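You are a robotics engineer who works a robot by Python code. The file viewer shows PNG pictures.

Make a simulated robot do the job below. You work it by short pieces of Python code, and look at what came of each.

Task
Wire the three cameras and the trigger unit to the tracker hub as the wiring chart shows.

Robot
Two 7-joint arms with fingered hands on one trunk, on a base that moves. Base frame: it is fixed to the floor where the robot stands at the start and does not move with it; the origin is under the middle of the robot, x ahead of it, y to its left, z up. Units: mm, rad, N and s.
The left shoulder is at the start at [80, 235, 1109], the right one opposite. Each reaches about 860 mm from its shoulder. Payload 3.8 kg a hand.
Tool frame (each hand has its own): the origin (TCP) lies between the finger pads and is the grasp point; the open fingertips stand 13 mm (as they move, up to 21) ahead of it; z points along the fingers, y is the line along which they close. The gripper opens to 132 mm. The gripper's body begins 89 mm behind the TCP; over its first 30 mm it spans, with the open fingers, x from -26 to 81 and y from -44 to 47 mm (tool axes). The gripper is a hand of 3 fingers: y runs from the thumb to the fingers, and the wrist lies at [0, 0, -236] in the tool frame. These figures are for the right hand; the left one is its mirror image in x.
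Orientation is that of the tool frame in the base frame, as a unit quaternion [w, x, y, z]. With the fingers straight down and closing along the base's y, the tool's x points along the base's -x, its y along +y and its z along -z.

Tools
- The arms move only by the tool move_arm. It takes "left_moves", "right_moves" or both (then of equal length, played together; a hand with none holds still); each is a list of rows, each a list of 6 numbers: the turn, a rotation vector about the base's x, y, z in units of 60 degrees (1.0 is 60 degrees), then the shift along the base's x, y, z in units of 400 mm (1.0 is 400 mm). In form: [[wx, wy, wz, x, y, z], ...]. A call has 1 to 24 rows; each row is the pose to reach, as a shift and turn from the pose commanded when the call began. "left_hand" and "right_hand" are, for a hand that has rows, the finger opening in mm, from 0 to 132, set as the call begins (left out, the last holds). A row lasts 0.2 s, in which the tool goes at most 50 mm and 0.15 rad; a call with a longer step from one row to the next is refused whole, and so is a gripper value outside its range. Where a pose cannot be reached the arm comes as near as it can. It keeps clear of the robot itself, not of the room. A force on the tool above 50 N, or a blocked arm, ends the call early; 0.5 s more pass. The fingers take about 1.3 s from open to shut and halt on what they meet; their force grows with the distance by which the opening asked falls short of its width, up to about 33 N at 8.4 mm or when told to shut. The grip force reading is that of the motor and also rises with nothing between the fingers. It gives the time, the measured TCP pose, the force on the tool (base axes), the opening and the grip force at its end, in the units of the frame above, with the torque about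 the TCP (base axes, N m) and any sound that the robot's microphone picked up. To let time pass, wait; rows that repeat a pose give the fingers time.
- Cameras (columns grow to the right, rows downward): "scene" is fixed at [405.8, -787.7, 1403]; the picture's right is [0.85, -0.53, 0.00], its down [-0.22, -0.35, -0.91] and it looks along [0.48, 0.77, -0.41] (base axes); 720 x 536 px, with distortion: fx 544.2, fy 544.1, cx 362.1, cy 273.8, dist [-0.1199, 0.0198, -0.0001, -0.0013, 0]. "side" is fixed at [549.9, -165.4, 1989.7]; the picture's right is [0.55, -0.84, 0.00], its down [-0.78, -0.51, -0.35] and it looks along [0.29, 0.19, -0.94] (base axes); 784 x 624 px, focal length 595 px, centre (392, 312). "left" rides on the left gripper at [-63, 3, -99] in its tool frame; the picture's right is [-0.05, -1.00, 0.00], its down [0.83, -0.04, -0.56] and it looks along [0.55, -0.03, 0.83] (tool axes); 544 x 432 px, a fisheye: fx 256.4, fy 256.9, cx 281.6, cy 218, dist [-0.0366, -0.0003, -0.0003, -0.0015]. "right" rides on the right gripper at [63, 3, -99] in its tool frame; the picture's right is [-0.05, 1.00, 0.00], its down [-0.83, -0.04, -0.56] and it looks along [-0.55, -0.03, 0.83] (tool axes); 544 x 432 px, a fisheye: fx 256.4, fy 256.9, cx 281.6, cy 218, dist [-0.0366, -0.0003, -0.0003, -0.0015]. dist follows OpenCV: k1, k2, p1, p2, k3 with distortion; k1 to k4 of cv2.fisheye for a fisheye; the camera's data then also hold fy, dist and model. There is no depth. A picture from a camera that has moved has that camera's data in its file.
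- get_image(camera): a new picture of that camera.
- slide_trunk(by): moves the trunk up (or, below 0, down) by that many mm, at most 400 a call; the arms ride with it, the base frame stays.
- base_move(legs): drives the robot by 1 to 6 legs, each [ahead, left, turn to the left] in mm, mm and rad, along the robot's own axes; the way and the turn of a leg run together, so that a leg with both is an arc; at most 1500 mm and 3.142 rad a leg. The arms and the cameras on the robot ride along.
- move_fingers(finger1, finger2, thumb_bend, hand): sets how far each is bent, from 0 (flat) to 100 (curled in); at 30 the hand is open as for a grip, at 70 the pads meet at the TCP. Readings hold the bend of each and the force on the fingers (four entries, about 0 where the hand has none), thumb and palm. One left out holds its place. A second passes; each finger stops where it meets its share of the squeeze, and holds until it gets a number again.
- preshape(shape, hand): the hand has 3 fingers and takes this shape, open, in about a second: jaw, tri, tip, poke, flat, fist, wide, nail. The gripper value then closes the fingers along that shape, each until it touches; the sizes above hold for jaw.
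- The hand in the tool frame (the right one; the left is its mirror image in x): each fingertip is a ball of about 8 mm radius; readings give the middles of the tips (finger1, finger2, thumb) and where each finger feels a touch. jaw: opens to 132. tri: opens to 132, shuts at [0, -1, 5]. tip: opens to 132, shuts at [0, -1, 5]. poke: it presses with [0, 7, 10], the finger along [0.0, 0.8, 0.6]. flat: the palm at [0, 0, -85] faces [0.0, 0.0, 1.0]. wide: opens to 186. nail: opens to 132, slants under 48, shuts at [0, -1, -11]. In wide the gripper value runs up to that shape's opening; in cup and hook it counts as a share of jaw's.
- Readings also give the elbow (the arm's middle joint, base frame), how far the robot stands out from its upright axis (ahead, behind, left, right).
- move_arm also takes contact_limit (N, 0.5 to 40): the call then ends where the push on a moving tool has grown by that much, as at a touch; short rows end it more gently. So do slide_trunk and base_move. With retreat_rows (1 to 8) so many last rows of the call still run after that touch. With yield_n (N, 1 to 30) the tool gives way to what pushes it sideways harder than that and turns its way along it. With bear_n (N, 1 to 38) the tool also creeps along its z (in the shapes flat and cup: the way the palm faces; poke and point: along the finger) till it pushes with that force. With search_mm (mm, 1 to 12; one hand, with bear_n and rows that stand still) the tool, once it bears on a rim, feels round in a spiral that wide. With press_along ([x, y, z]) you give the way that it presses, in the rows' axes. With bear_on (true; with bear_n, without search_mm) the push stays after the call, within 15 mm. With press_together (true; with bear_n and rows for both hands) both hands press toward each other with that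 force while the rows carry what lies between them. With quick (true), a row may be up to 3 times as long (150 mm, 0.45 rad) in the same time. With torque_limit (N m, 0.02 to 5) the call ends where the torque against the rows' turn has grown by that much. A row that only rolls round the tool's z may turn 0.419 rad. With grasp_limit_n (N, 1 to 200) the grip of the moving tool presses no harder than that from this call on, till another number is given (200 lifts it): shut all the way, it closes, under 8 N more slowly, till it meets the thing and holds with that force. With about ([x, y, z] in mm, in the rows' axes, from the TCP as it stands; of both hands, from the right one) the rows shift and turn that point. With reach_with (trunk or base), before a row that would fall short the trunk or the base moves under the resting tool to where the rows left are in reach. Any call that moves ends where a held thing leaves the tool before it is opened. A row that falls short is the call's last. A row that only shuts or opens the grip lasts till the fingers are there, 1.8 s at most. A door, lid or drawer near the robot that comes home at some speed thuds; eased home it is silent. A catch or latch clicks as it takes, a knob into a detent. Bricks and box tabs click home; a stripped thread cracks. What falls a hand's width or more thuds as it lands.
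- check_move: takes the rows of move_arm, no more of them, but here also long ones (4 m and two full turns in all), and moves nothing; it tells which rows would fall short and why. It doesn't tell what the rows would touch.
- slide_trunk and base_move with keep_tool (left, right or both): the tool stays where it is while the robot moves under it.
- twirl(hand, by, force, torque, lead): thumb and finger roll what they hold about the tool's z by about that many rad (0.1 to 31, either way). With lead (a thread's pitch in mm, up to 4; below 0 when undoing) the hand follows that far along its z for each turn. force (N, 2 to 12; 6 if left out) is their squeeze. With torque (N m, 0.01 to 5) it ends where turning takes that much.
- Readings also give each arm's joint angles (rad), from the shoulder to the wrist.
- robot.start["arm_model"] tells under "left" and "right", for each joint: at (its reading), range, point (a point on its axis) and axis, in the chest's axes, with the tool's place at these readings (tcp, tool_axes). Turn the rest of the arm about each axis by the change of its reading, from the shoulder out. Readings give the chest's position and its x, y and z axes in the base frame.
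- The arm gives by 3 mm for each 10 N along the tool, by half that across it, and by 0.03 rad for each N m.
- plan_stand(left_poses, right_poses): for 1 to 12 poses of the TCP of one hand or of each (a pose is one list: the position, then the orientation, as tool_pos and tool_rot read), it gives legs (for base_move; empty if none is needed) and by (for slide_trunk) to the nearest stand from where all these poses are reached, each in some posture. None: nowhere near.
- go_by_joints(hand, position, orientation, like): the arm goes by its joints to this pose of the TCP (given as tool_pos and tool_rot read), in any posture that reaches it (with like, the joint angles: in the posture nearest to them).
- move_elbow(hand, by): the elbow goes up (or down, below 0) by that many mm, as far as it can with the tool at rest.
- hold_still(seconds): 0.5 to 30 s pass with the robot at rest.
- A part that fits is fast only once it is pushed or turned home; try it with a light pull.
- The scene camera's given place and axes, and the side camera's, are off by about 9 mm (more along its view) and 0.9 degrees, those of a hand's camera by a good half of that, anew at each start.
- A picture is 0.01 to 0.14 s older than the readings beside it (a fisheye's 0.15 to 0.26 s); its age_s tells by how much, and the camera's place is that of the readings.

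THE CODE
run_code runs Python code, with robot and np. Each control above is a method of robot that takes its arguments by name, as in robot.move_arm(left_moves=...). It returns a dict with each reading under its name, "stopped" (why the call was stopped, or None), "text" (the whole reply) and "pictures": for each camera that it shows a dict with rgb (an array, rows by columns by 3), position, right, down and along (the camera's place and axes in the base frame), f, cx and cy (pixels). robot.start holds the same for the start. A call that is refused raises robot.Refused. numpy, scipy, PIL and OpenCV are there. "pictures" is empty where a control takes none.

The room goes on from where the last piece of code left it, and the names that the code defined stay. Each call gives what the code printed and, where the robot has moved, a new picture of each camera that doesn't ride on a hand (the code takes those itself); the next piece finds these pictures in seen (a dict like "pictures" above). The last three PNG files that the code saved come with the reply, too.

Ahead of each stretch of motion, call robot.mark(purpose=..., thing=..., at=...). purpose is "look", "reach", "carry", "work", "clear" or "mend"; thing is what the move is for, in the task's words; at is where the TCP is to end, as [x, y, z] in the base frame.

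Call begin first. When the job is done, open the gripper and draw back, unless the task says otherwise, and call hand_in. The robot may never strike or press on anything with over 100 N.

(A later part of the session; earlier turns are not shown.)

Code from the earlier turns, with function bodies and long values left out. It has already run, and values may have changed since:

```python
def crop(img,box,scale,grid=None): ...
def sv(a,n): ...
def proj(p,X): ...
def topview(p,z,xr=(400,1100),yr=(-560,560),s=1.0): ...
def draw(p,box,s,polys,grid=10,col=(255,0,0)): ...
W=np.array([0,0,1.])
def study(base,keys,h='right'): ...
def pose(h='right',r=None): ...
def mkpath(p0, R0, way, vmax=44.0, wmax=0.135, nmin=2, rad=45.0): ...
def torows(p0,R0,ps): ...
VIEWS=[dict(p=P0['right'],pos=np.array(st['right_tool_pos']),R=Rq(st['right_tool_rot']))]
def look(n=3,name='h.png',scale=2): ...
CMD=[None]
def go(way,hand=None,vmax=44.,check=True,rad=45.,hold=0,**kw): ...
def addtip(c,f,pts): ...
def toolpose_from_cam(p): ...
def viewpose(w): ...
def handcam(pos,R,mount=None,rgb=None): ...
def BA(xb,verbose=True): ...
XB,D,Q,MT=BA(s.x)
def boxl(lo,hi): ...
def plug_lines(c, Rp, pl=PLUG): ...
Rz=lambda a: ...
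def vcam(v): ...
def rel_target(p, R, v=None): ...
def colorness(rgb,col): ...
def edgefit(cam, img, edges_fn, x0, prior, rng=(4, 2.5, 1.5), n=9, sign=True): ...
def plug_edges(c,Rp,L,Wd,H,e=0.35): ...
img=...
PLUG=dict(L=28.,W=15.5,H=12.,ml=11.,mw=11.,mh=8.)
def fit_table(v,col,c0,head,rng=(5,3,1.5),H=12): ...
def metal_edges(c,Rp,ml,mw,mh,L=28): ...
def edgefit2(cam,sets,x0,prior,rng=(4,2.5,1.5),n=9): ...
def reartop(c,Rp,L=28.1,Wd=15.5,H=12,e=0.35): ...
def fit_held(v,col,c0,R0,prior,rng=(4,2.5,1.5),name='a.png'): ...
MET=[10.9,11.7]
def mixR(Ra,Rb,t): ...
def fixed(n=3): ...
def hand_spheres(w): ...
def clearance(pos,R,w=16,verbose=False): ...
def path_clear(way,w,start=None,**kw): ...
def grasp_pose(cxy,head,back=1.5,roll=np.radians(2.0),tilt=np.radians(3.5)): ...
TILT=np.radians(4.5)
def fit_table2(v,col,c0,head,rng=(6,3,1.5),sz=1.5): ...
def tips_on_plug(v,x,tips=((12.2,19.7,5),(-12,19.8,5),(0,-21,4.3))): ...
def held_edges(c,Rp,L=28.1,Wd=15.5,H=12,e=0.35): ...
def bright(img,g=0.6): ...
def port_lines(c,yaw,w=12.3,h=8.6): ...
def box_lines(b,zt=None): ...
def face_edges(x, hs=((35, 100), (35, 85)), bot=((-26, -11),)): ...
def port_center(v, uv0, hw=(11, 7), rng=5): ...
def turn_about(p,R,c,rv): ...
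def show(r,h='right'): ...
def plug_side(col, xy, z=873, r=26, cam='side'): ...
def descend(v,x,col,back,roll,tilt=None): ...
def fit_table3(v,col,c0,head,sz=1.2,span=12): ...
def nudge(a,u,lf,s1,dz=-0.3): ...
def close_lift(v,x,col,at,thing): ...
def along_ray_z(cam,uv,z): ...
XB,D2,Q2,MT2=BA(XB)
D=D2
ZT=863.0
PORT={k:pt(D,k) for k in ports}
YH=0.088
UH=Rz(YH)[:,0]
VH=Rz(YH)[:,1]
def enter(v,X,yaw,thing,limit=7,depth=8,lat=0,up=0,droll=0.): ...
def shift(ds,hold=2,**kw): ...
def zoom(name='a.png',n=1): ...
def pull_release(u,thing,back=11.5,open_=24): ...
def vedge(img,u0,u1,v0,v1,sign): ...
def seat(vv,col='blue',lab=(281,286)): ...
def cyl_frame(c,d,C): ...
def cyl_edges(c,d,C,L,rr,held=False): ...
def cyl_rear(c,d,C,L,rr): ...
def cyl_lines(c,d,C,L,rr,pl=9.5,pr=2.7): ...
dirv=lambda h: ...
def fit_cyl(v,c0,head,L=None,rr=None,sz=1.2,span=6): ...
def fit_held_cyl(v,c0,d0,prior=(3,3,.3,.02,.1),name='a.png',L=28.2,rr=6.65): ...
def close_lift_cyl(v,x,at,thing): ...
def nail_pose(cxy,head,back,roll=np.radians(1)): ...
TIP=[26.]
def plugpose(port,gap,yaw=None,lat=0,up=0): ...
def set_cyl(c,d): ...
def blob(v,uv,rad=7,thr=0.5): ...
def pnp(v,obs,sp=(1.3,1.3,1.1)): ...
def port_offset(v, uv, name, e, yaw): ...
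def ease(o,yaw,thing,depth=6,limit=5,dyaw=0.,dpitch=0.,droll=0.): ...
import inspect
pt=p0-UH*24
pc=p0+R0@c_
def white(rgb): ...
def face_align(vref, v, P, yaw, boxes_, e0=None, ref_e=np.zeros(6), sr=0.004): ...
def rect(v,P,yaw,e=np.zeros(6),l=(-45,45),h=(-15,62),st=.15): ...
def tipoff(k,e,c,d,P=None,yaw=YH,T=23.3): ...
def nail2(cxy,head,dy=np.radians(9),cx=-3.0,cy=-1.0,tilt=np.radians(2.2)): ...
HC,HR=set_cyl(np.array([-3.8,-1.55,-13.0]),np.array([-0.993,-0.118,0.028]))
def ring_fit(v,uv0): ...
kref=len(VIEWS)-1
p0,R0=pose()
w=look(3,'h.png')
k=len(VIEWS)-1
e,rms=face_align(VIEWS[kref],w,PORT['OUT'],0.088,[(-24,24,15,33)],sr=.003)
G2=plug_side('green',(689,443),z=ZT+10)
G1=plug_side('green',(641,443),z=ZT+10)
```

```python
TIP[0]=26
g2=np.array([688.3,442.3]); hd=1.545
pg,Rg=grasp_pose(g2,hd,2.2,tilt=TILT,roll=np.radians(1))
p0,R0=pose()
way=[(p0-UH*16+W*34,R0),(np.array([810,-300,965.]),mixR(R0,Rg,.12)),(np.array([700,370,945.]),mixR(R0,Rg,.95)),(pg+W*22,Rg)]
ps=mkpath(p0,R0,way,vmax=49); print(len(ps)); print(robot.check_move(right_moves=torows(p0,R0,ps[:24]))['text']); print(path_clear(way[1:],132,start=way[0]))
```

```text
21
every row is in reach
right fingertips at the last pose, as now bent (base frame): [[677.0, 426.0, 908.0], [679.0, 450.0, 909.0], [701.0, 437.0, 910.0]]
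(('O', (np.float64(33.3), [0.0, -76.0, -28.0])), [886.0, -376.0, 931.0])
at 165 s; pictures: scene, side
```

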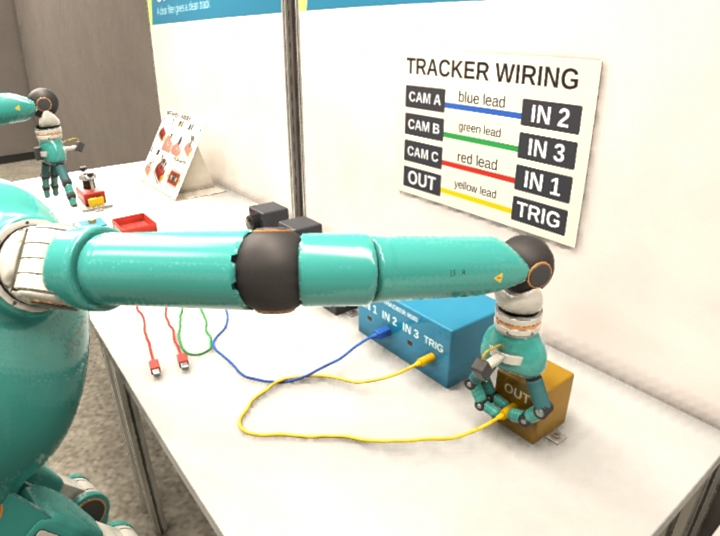

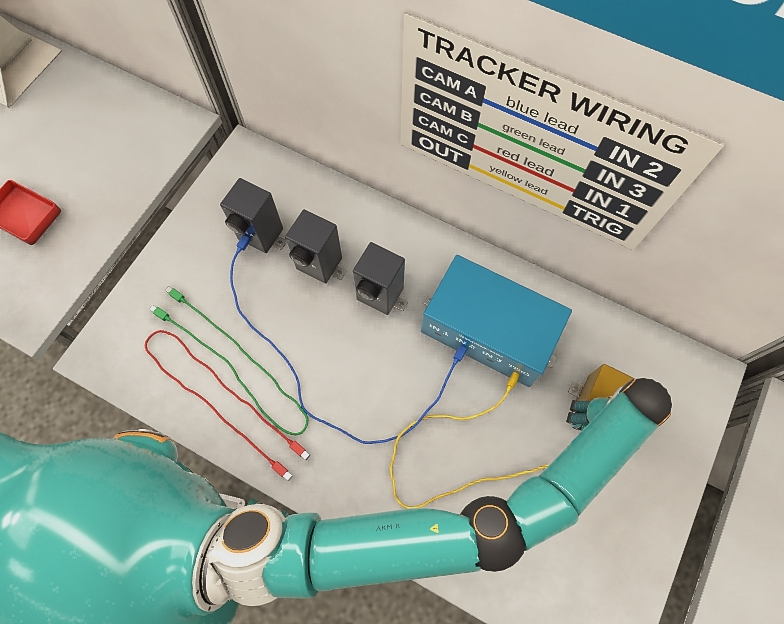

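```python
robot.mark(purpose='clear',thing='yellow lead plug in OUT',at=(p0-UH*19+W*34).round(1).tolist())
r=shift([-UH*1.5+W*.4,-UH*3+W*.8+VH*.5],hold=0)
r=robot.preshape(shape='jaw',hand='right'); show(r); CMD[0]=None
i2=robot.get_image(camera='right')['pictures']['right']; sv(crop(bright(i2['rgb']),(220,175,340,300),7,10),'b.png')
p0,R0=pose()
robot.mark(purpose='reach',thing='green lead plug for IN 3',at=pg.round(1).tolist())
way[0]=(p0-UH*16+W*34,R0)
r=go(way,hand=24,vmax=49,hold=3,grasp_limit_n=200)
v=look(3,'h.png')
x,e=fit_table3(v,'green',g2,hd); print(x,e)
cc=vcam(v); sv(draw(cc,(220,120,350,270),6,plug_lines(np.r_[x[:2],ZT+6+x[3]],Rz(x[2]),dict(PLUG,ml=MET[0],mw=MET[1])),10),'a.png')
```

```text
t 165.5 stopped None
   tool_pos [909.8, -382.2, 894.0] | tool_rot [0.013, -0.105, 0.994, -0.002] | ft_force [-1.1, -0.1, 2.4] | moment [-0.01, 0.01, -0.02] | grip_width 6.4 | finger_force 26.5 | finger forces [13.6, 12.7, 0.0, 0.1, 22.6, 0.0] | fingertips [[12.2, 11.0, -10.8], [-12.7, 10.8, -10.9], [0.3, -12.5, -13.0]] | touch [[8.9, 6.7, -11.3], [-10.7, 5.9, -10.9], [-0.9, -5.5, -10.7]]
t 166.4 stopped None
   tool_pos [909.0, -382.2, 893.5] | tool_rot [0.012, -0.104, 0.994, -0.002] | ft_force [-0.7, -0.3, -0.2] | moment [0.01, 0.01, -0.04] | grip_width 122.2 | finger_force 0.0 | finger forces [0.0, 0.0, 0.0, 0.0, 0.0, 0.1] | fingertips [[11.6, 70.9, 5.9], [-12.3, 72.3, 6.7], [0.1, -72.0, 5.5]] | touch None
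t 171.5 stopped None
   tool_pos [686.7, 441.2, 898.9] | tool_rot [0.021, -0.699, 0.714, 0.032] | ft_force [0.4, 0.5, -0.3] | moment [-0.01, 0.0, 0.0] | grip_width 24.1 | finger_force 0.1 | finger forces [0.1, 0.0, 0.0, 0.0, 0.0, 0.0] | fingertips [[12.3, 19.7, 5.2], [-12.5, 20.3, 4.9], [-0.4, -20.7, 3.9]] | touch None
view 70 [686.7 441.2 898.9] last readings
[694.08 444.55   1.53   0.08] 0.26913360418199644
at 172 s; pictures: scene, side, b.png, h.png, a.png
```

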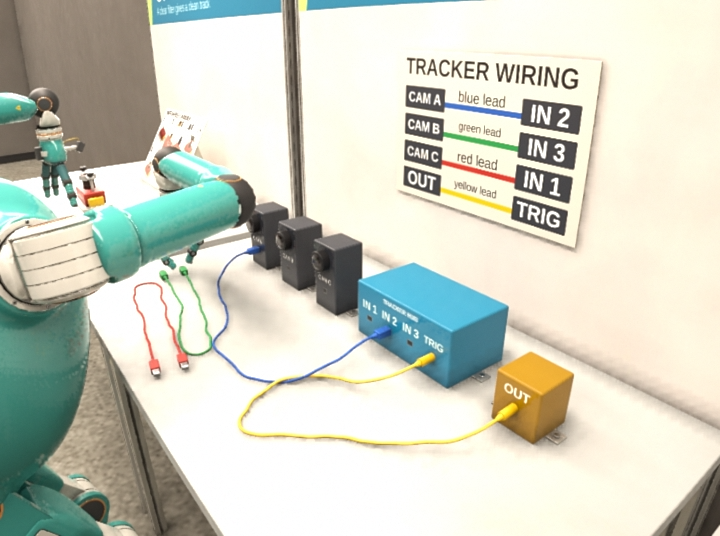

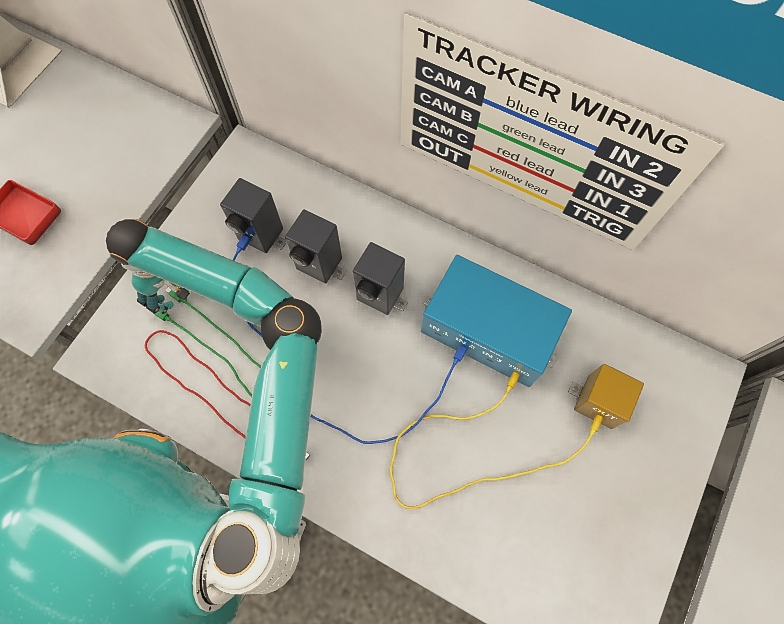

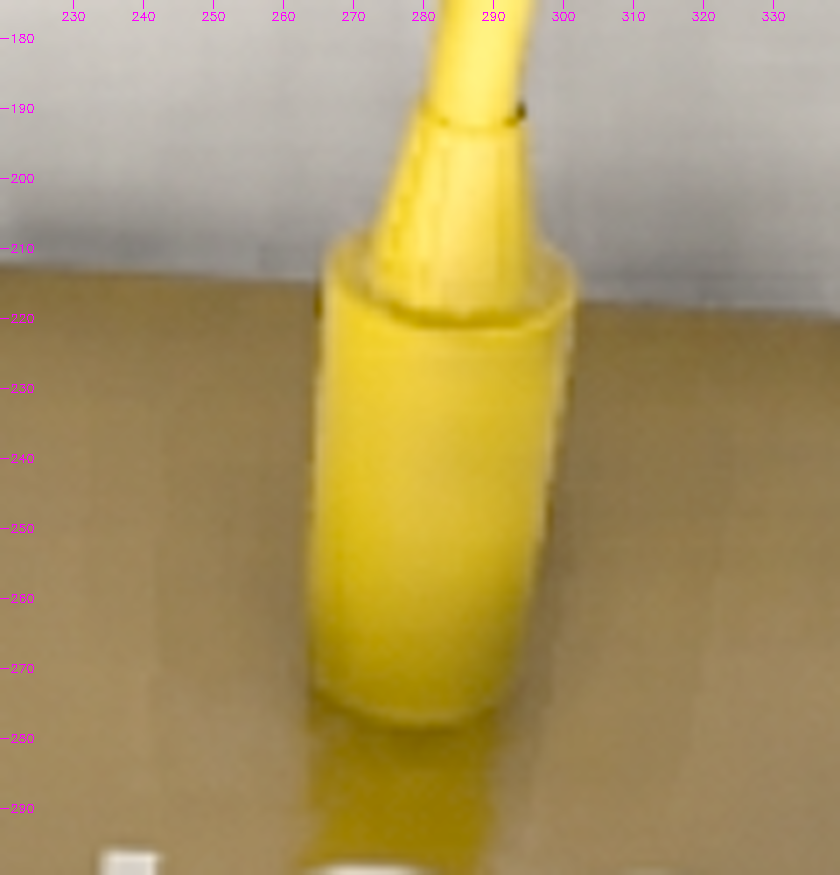

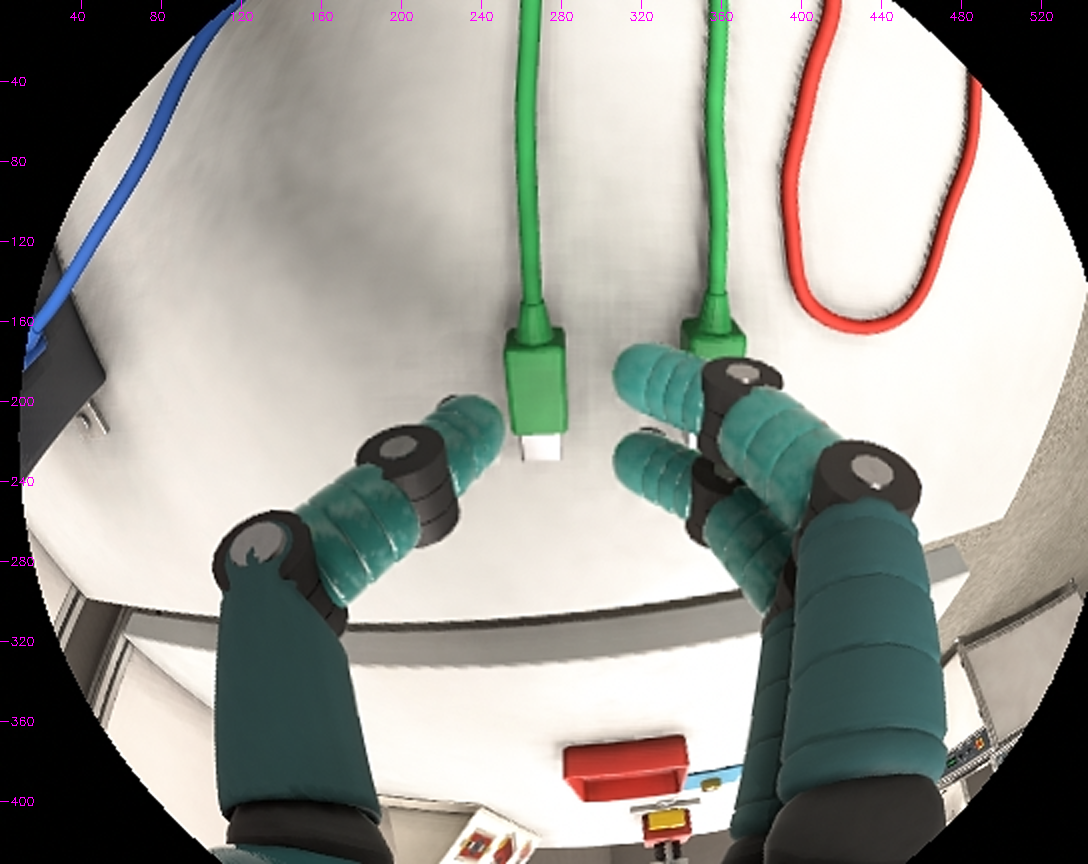

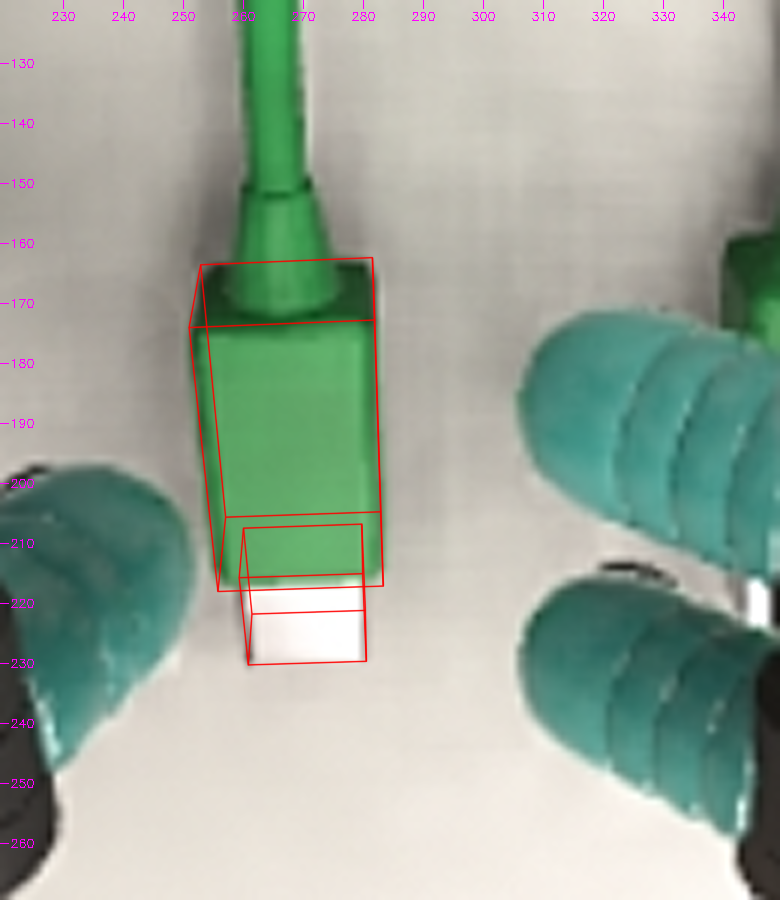

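```python
pg,Rg=grasp_pose(x[:2],x[2],2.2,tilt=TILT,roll=np.radians(1))
r=go([rel_target(pg+W*11,Rg,v),rel_target(pg-W*2.5,Rg,v)],vmax=6,rad=6,contact_limit=3,hold=1)
v=look(3,None)
x,e=fit_table3(v,'green',x[:2],x[2],span=6); print(x,e)
a,u_,lf_=tips_on_plug(v,x)
cc=vcam(v); sv(draw(cc,(220,140,350,280),6,plug_lines(np.r_[x[:2],ZT+6+x[3]],Rz(x[2]),dict(PLUG,ml=MET[0],mw=MET[1])),10),'a.png')
```

```text
t 173.8 stopped stopped in row 8 (right hand): the force on the tool changed by as much as was asked; the commanded pose now lies on the row's line, as far along as the tool got
   tool_pos [692.8, 440.1, 876.4] | tool_rot [0.021, -0.693, 0.72, 0.032] | ft_force [0.1, 0.4, 0.8] | moment [-0.04, -0.05, 0.0] | grip_width 24.3 | finger_force 0.0 | finger forces [0.6, 0.0, 0.1, 0.0, 0.0, 0.1] | fingertips [[12.3, 19.7, 5.2], [-12.5, 20.3, 4.9], [-0.4, -20.7, 3.9]] | touch [[15.9, 19.1, 14.0], None, None]
   stopped in row 8 (right hand): the force on the tool changed by as much as was asked; the commanded pose now lies on the row's line, as far along as the tool got
view 71 [692.8 440.1 876.4] last readings
[694.14 443.46   1.53   0.91] 0.19898781837960092
rear,front,thumb: from front / side / height [[29.1, 20.0, 6.6], [4.9, 20.1, 8.4], [16.9, -20.7, 7.5]]
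at 174 s; pictures: scene, side, a.png
```

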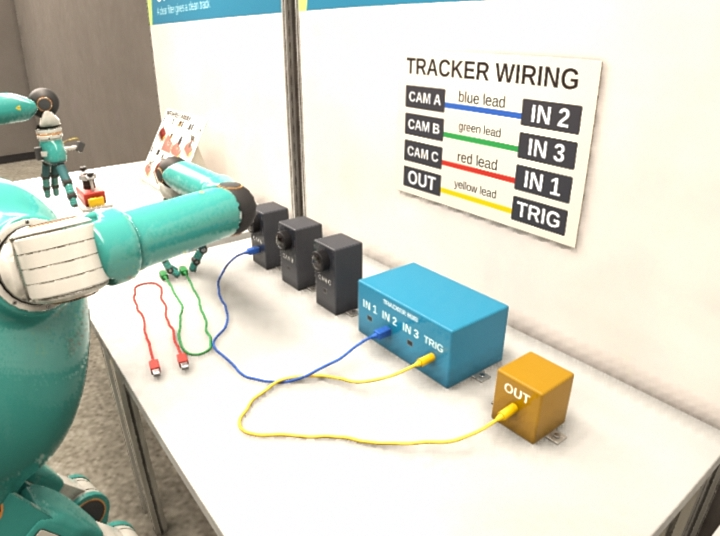

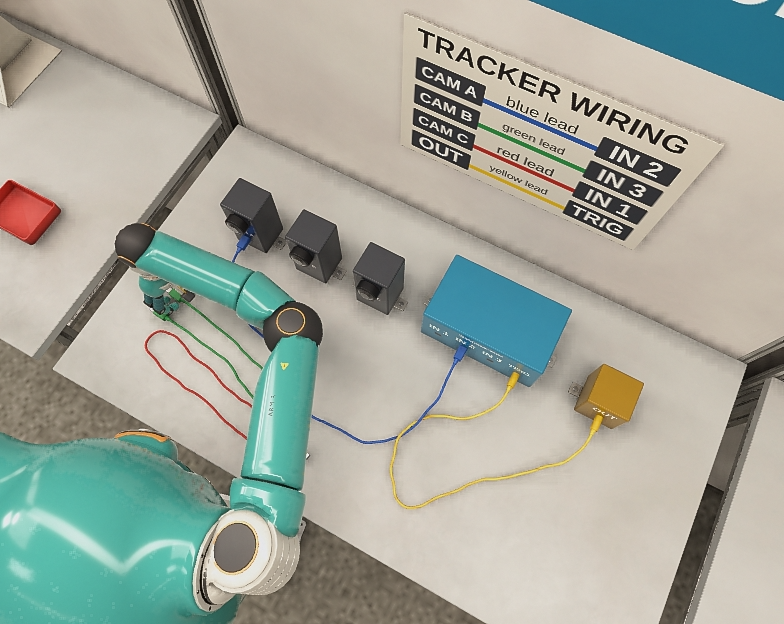

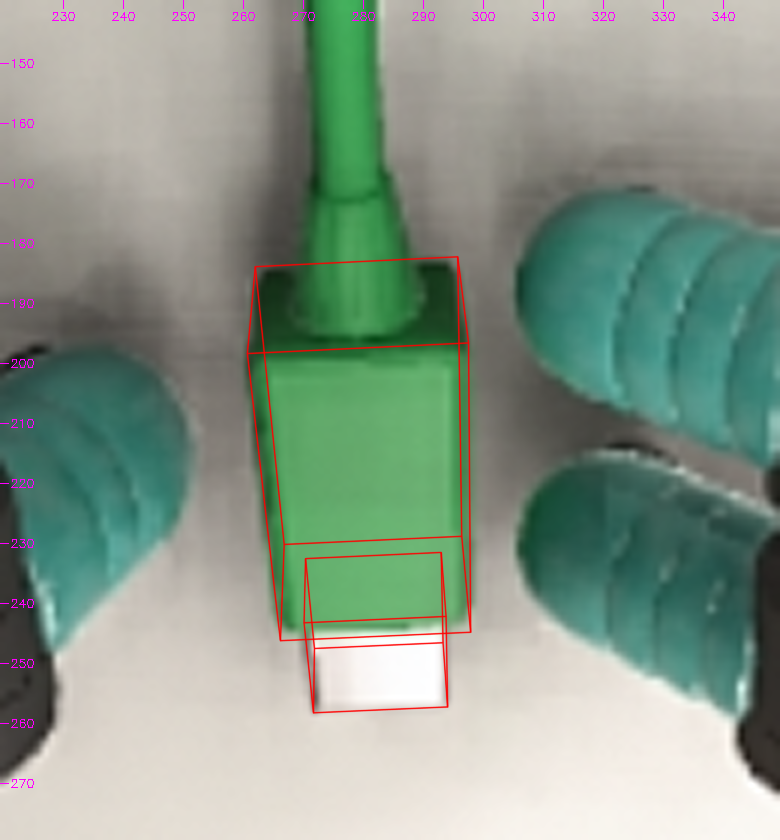

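```python
v2,(HC,HR)=close_lift(v,x,'green',PORT['IN3']-UH*30+W*5,'green lead plug to IN 3'); print(HC,HR)
```

```text
before [-2.78 -0.3   6.34]
t 174.9 stopped None
   tool_pos [693.0, 440.0, 876.2] | tool_rot [0.021, -0.693, 0.72, 0.032] | ft_force [0.6, -0.6, 0.3] | moment [0.01, 0.01, 0.01] | grip_width 12.0 | finger_force 32.8 | finger forces [14.0, 14.3, 0.0, 0.0, 28.6, 0.0] | fingertips [[11.7, 12.7, 5.4], [-11.8, 11.8, 4.8], [0.0, -13.6, 2.8]] | touch [[10.3, 7.6, 5.2], [-11.4, 7.2, 4.5], [-0.6, -7.6, 3.0]]
t 175.6 stopped None
   tool_pos [694.2, 440.8, 889.0] | tool_rot [0.021, -0.692, 0.721, 0.033] | ft_force [0.0, -0.1, -0.2] | moment [0.0, -0.01, -0.01] | grip_width 12.6 | finger_force 23.0 | finger forces [10.6, 11.7, 0.0, 0.0, 22.6, 0.0] | fingertips [[11.7, 12.7, 5.4], [-11.8, 11.8, 4.8], [0.0, -13.6, 2.8]] | touch [[9.2, 7.9, 5.7], [-10.8, 7.1, 5.0], [1.0, -7.8, 3.1]]
view 72 [694.2 440.8 889. ] last readings
held: shift [ 0.63 -0.75 -0.74] roll,pitch,yaw deg [ 0.2   0.12 -3.78] rms 0.8 c [-3.35 -1.08  5.88]
[-3.35 -1.08  5.88] [[-1.   -0.06 -0.08]
 [-0.07  1.    0.05]
 [ 0.07  0.05 -1.  ]]
at 176 s; pictures: scene, side, a.png
```

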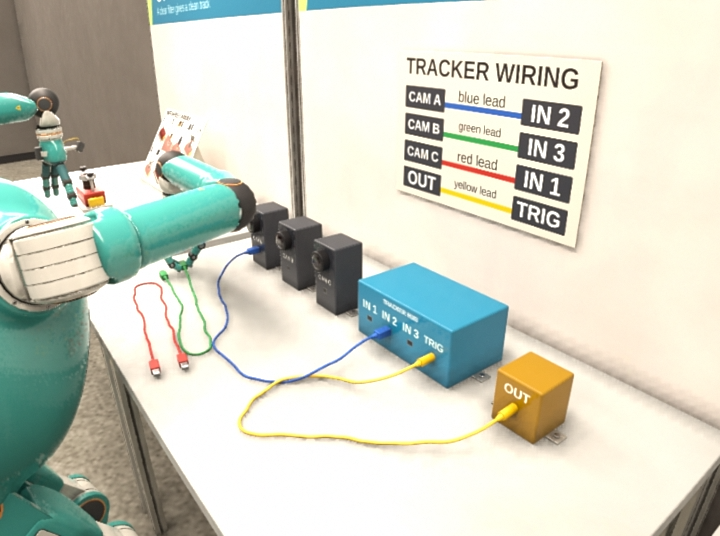

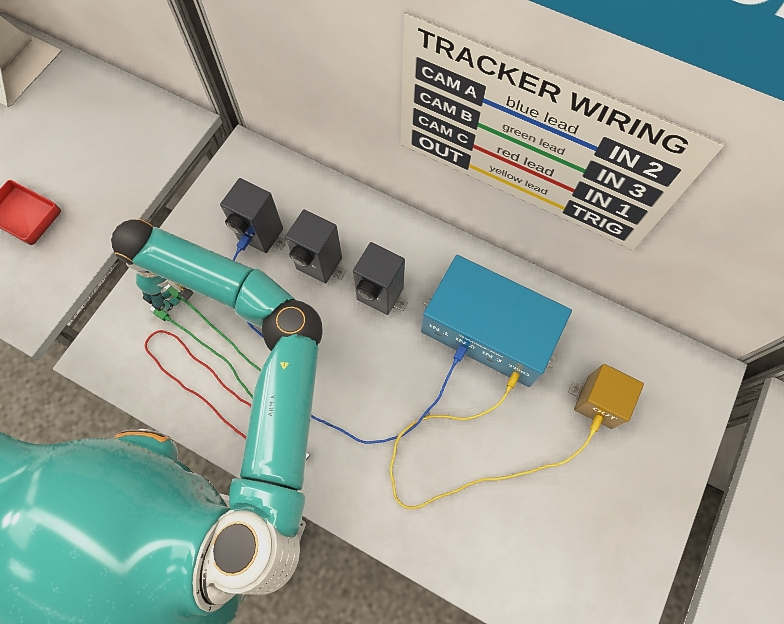

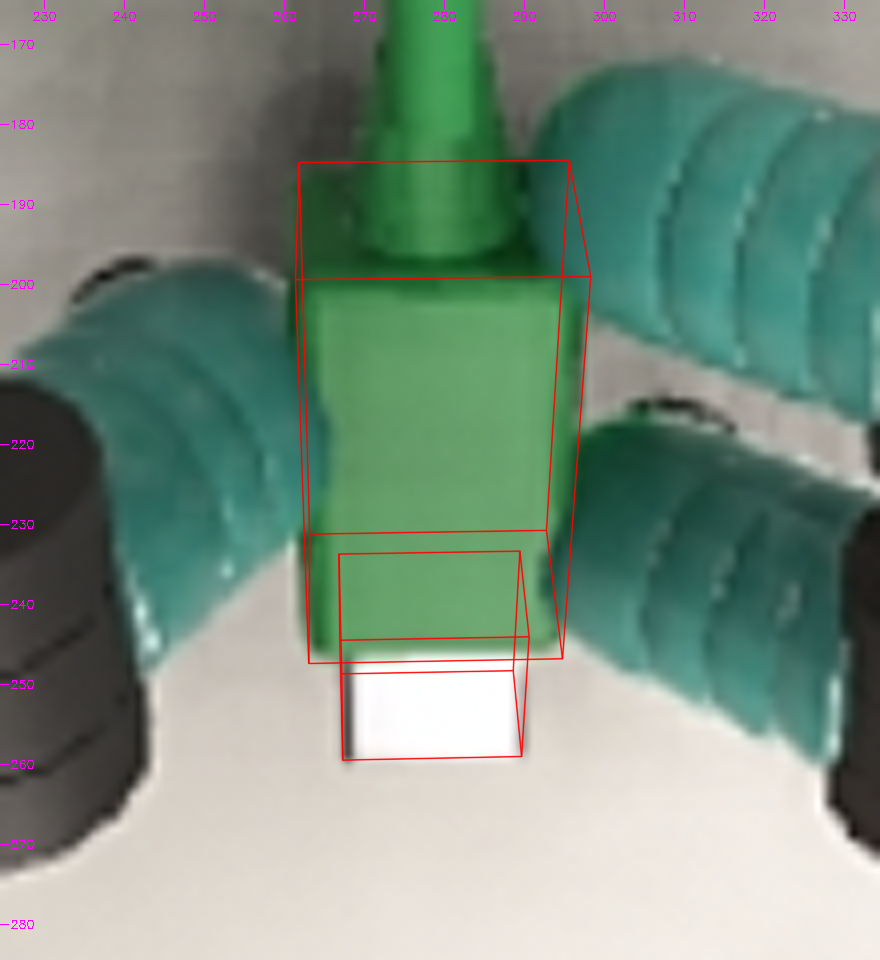

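```python
TIP[0]=26
pg,Rg=plugpose(PORT['IN3'],6,YH); p0,R0=pose()
way=[(np.array([722,405,950.]),mixR(R0,Rg,.25)),(np.array([765,130,965.]),mixR(R0,Rg,.8)),(pg-UH*70+VH*8+W*22,Rg),(pg-UH*22+W*1,Rg),(pg,Rg)]
print(path_clear(way,13,vmax=42)); print(len(mkpath(p0,R0,way,vmax=42)))
robot.mark(purpose='carry',thing='green lead plug to IN 3',at=pg.round(1).tolist())
r=go(way,hold=3,vmax=42)
v=look(4,'h.png')
HC2,HR2=fit_held(v,'green',HC,HR,[2,2,.3,.02,.01,.1],name=None)
pos,R=viewpose(v); cam=handcam(pos,R); uv0=proj(cam,PORT['IN3'])[0]; print(uv0)
sv(crop(bright(v['p']['rgb']),(235,175,335,295),8,10),'a.png')
```

```text
(('H', (np.float64(16.4), [-12.0, 28.0, -15.0])), [874.0, -162.0, 912.0])
20
t 180.3 stopped None
   tool_pos [874.1, -161.1, 909.4] | tool_rot [0.038, -0.075, 0.996, 0.027] | ft_force [0.7, -0.8, -0.7] | moment [-0.02, -0.01, -0.02] | grip_width 12.6 | finger_force 22.7 | finger forces [11.2, 10.7, 0.0, 0.1, 21.9, 0.0] | fingertips [[11.7, 12.7, 5.4], [-11.8, 11.8, 4.8], [0.0, -13.6, 2.8]] | touch [[8.8, 9.3, 5.1], [-11.1, 6.9, 5.0], [-0.6, -8.1, 3.0]]
view 73 [ 874.1 -161.1  909.4] last readings
held: shift [ 0.65 -0.12 -0.09] roll,pitch,yaw deg [-0.21 -1.75 -0.78] rms 0.43 c [-3.99 -1.25  6.01]
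[275.23 264.98]
at 180 s; pictures: scene, side, h.png, a.png
```

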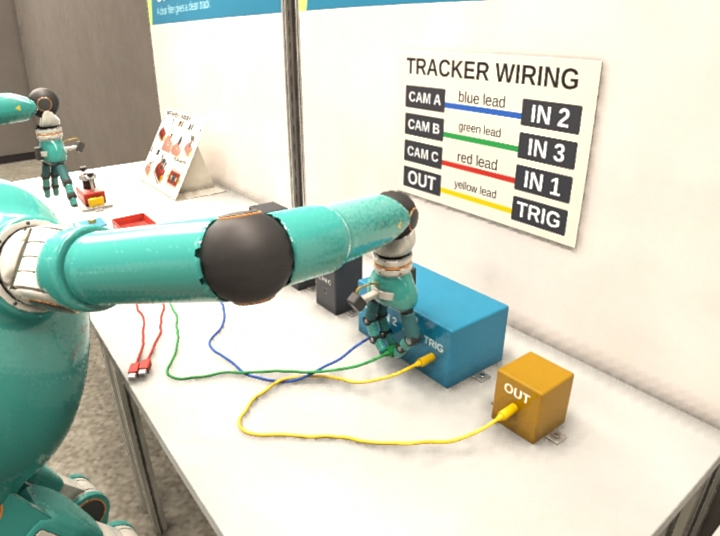

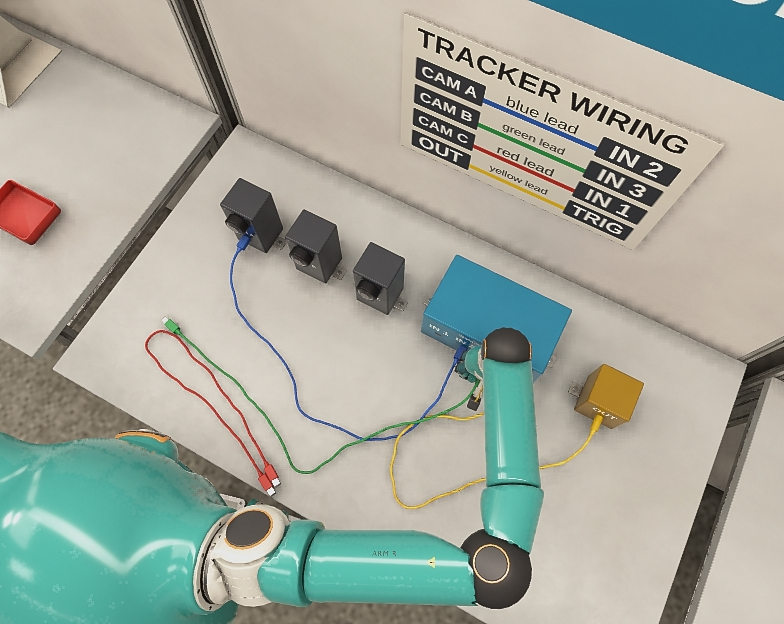

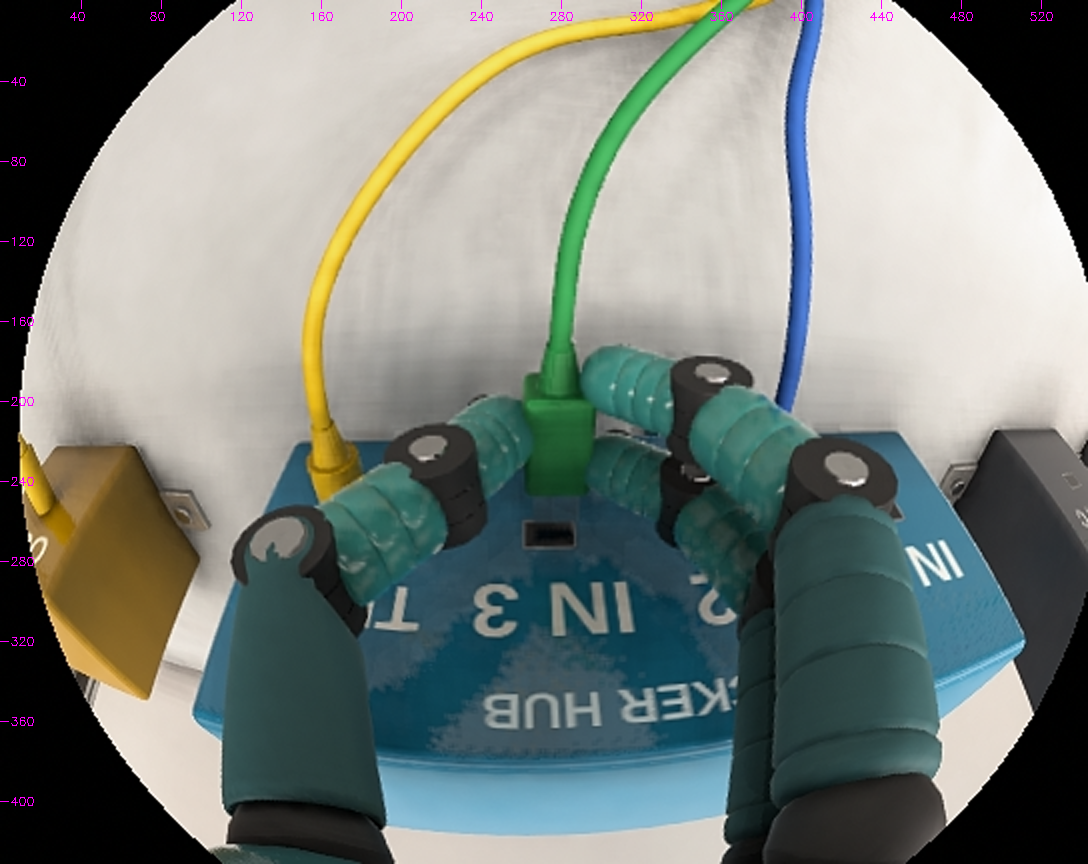

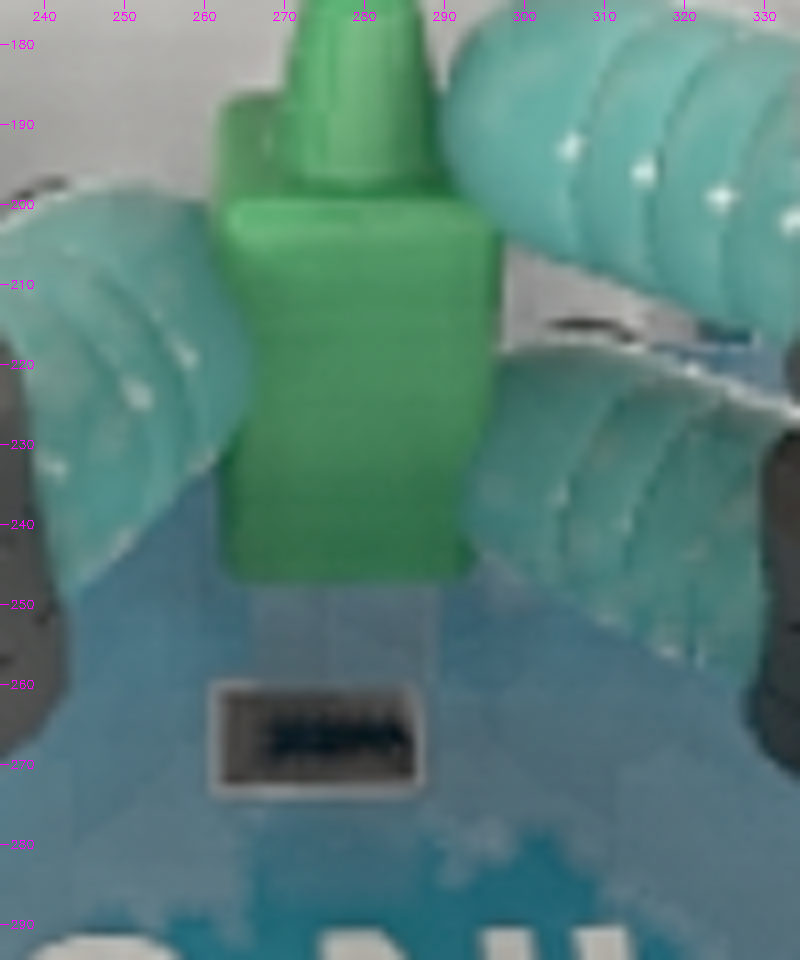

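```python
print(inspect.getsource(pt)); print(D['H'])
pc=port_center(v,(274.2,267),hw=(12.8,6.5),rng=2); print(pc)
pos,R=viewpose(v); cam=handcam(pos,R,MT2)
d=D['H']
img=bright(v['p']['rgb'])
sv(np.vstack([np.hstack([crop(img,(85,335,125,375),10,10),crop(img,(490,300,530,340),10,10)]),np.hstack([crop(img,(130,200,170,240),10,10),crop(img,(430,200,470,240),10,10)])]),'a.png')
o=port_offset(v,pc[:2],'IN3',np.zeros(6),YH)
# frame width in earlier views of IN2
print([ (k,VIEWS[k]['pos'].tolist()) for k in range(20,45)])
```

```text
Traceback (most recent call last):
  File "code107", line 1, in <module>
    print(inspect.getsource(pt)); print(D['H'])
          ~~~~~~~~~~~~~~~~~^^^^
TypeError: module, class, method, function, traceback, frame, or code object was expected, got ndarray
at 180 s; pictures: none, as the robot has not moved
```

```python
def pt(D,k):
    d=D[k[0]]; s={'l':1,'r':-1}[k[2]]; h={'t':d[5],'b':0}[k[1]]
    return np.r_[d[:2],ZT]+Rz(d[2])@np.array([0,s*d[3]/2,h])
print(D['H'])
pc=port_center(v,(274.2,267),hw=(12.8,6.5),rng=2); print(pc)
pos,R=viewpose(v); cam=handcam(pos,R,MT2)
for k in ('Htr','Htl','Hbr','Hbl'): print(k,proj(cam,pt(D,k)))
print(proj(cam,PORT['IN3']))
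img=bright(v['p']['rgb'])
sv(np.vstack([np.hstack([crop(img,(85,335,125,375),10,10),crop(img,(490,300,530,340),10,10)]),np.hstack([crop(img,(130,200,170,240),10,10),crop(img,(430,200,470,240),10,10)])]),'a.png')
o=port_offset(v,pc[:2],'IN3',np.zeros(6),YH)
```

```text
[ 907.57 -131.7     0.09  236.82  138.56  106.33]
[274.14 266.46  13.31   7.41  -0.02   0.01]
Htr [[ 94.98 354.11]]
Htl [[513.9  317.57]]
Hbr [[148.91 218.66]]
Hbl [[449.3 213.6]]
[[275.33 265.06]]
port from tip (ahead,left,up) [ 5.87 -2.25  2.89] plug yaw,pitch,roll [-0.2 -0.2 -0. ]
at 180 s; pictures: a.png
```

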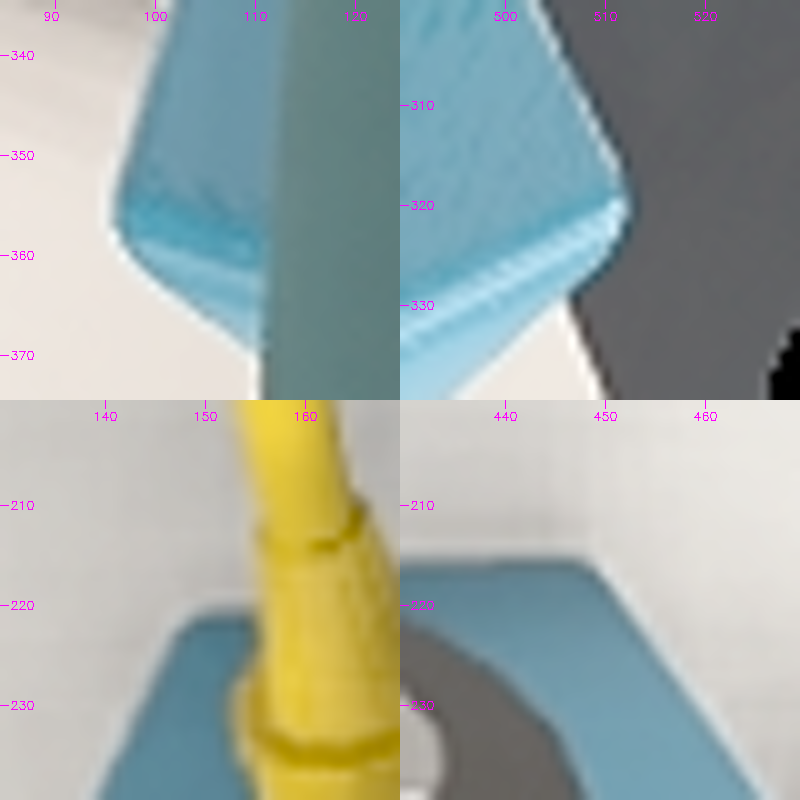

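```python
e=pnp(v,{'IN3':(274.2,266.8,.3),'Htr':(95,358.5,1.5),'Htl':(513.5,321.3,1.5),'Hbr':(148.3,220.4,.7),'Hbl':(448.7,215.3,.7)},sp=(2,2,2))
o=port_offset(v,(274.2,266.8),'IN3',e,YH)
HC1,HR1=HC,HR
HC,HR=HC2,HR2; o2=port_offset(v,(274.2,266.8),'IN3',e,YH)
cam=dict(MT); cam['rgb']=bright(v['p']['rgb'])
sv(np.hstack([draw(cam,(245,175,315,285),8,plug_lines(c,R_,dict(PLUG,ml=MET[0],mw=MET[1])),10) for c,R_ in((HC1,HR1),(HC2,HR2))]),'a.png')
```

```text
pose fix [-0.85  0.54 -0.73] [ 0.1 -0.1  0.2] res [[0.0, 0.2], [-0.4, -2.8], [-0.4, -1.9], [-0.1, -0.3], [0.2, -0.4]]
port from tip (ahead,left,up) [ 6.09 -2.22  2.95] plug yaw,pitch,roll [-0.2 -0.2 -0. ]
port from tip (ahead,left,up) [ 5.45 -1.74  2.24] plug yaw,pitch,roll [-0.9 -2.  -0.2]
at 180 s; pictures: a.png
```

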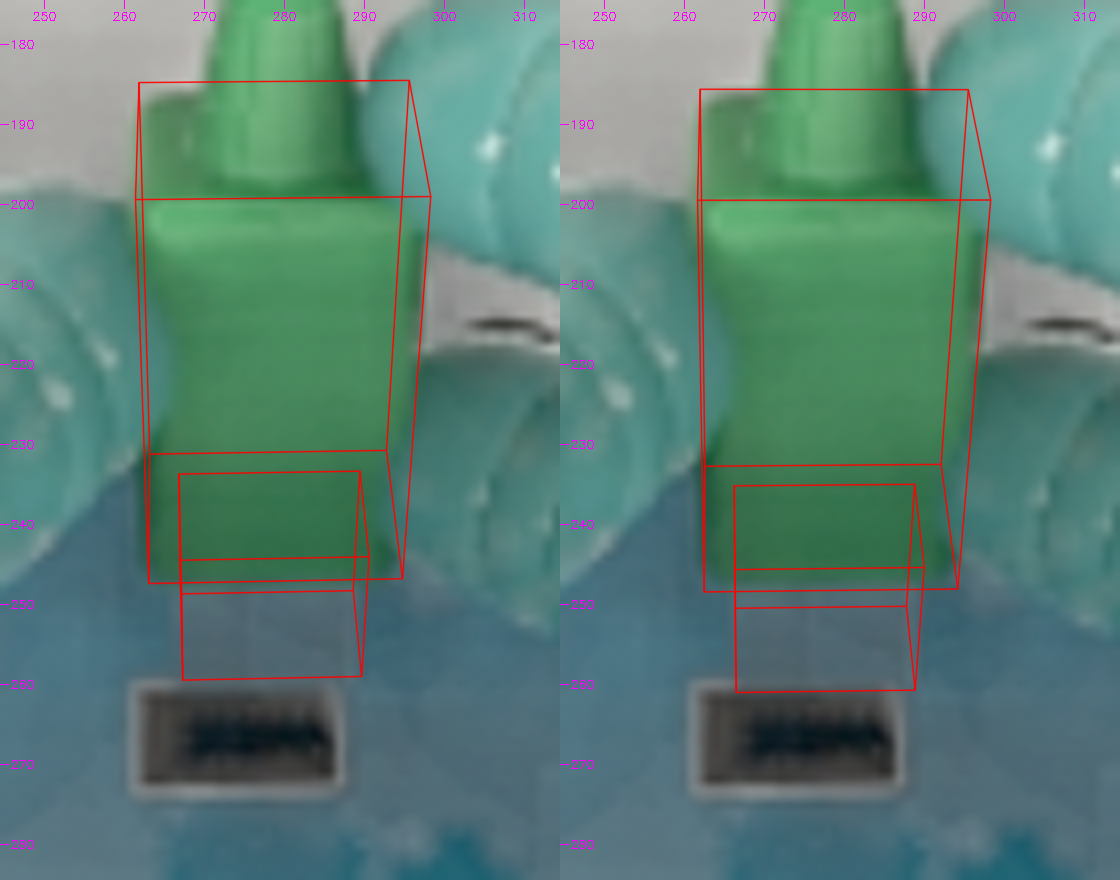

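```python
HC,HR=(HC1+HC2)/2,mixR(HR1,HR2,.5); HC[1]=HC2[1]
def closein(o,yaw,thing,gap=2.0,dyaw=0.,dpitch=0.,droll=0.):
    Rb=Rz(yaw); p0,R0=pose(); tip=p0+R0@(HC+HR[:,0]*TIP[0]); p1,R1=turn_about(p0,R0,tip,Rb@np.radians([droll,dpitch,dyaw]))
    side=Rb[:,1]*o[1]+W*o[2]; u=Rb[:,0]
    robot.mark(purpose='work',thing=thing,at=list(map(float,p1+side+u*(o[0]+TIP[0]-14))))
    d=o[0]-gap; ps=[(p1+side*s+u*d*t,R1) for s,t in((.7,.4),(1,.8),(1,1),(1,1),(1,1))]
    r=robot.move_arm(right_moves=torows(p0,R0,ps),contact_limit=5); show(r); CMD[0]=None
    return look(n=3,name=None)
kref=len(VIEWS)-1; eref=e
w=closein(np.array([5.7,-1.85,2.5]),YH,'green lead plug into IN 3',dyaw=.6,dpitch=.9); k=len(VIEWS)-1
e2,rms=face_align(VIEWS[kref],w,PORT['IN3'],YH,[(-24,24,15,52)],ref_e=eref,sr=.001); print(e2.round(3),rms)
print('tipoff',tipoff(k,e2,HC,HR[:,0],P=PORT['IN3'],T=26),'ref',tipoff(kref,eref,HC,HR[:,0],P=PORT['IN3'],T=26))
cam=dict(MT); cam['rgb']=bright(w['p']['rgb'])
sv(np.hstack([crop(cam['rgb'],(245,175,315,285),8,10),draw(cam,(245,175,315,285),8,plug_lines(HC,HR,dict(PLUG,ml=MET[0],mw=MET[1])),10)]),'a.png')
```

```text
t 181.5 stopped None
   tool_pos [877.5, -162.6, 913.4] | tool_rot [0.029, -0.08, 0.996, 0.027] | ft_force [-0.3, 0.5, 0.0] | moment [-0.02, -0.02, -0.02] | grip_width 12.6 | finger_force 22.9 | finger forces [11.2, 10.6, 0.0, 0.0, 21.9, 0.1] | fingertips [[11.7, 12.7, 5.4], [-11.8, 11.8, 4.8], [0.0, -13.6, 2.8]] | touch [[8.8, 8.7, 5.1], [-10.6, 6.8, 5.6], [0.0, -8.2, 2.7]]
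view 74 [ 877.5 -162.6  913.4] last readings
[-0.59  0.22 -0.59  0.    0.   -0.  ] 0.2657491103406237
tipoff [ 2.19  1.13 -0.5 ] ref [ 5.81 -1.94  2.66]
at 182 s; pictures: scene, side, a.png
```

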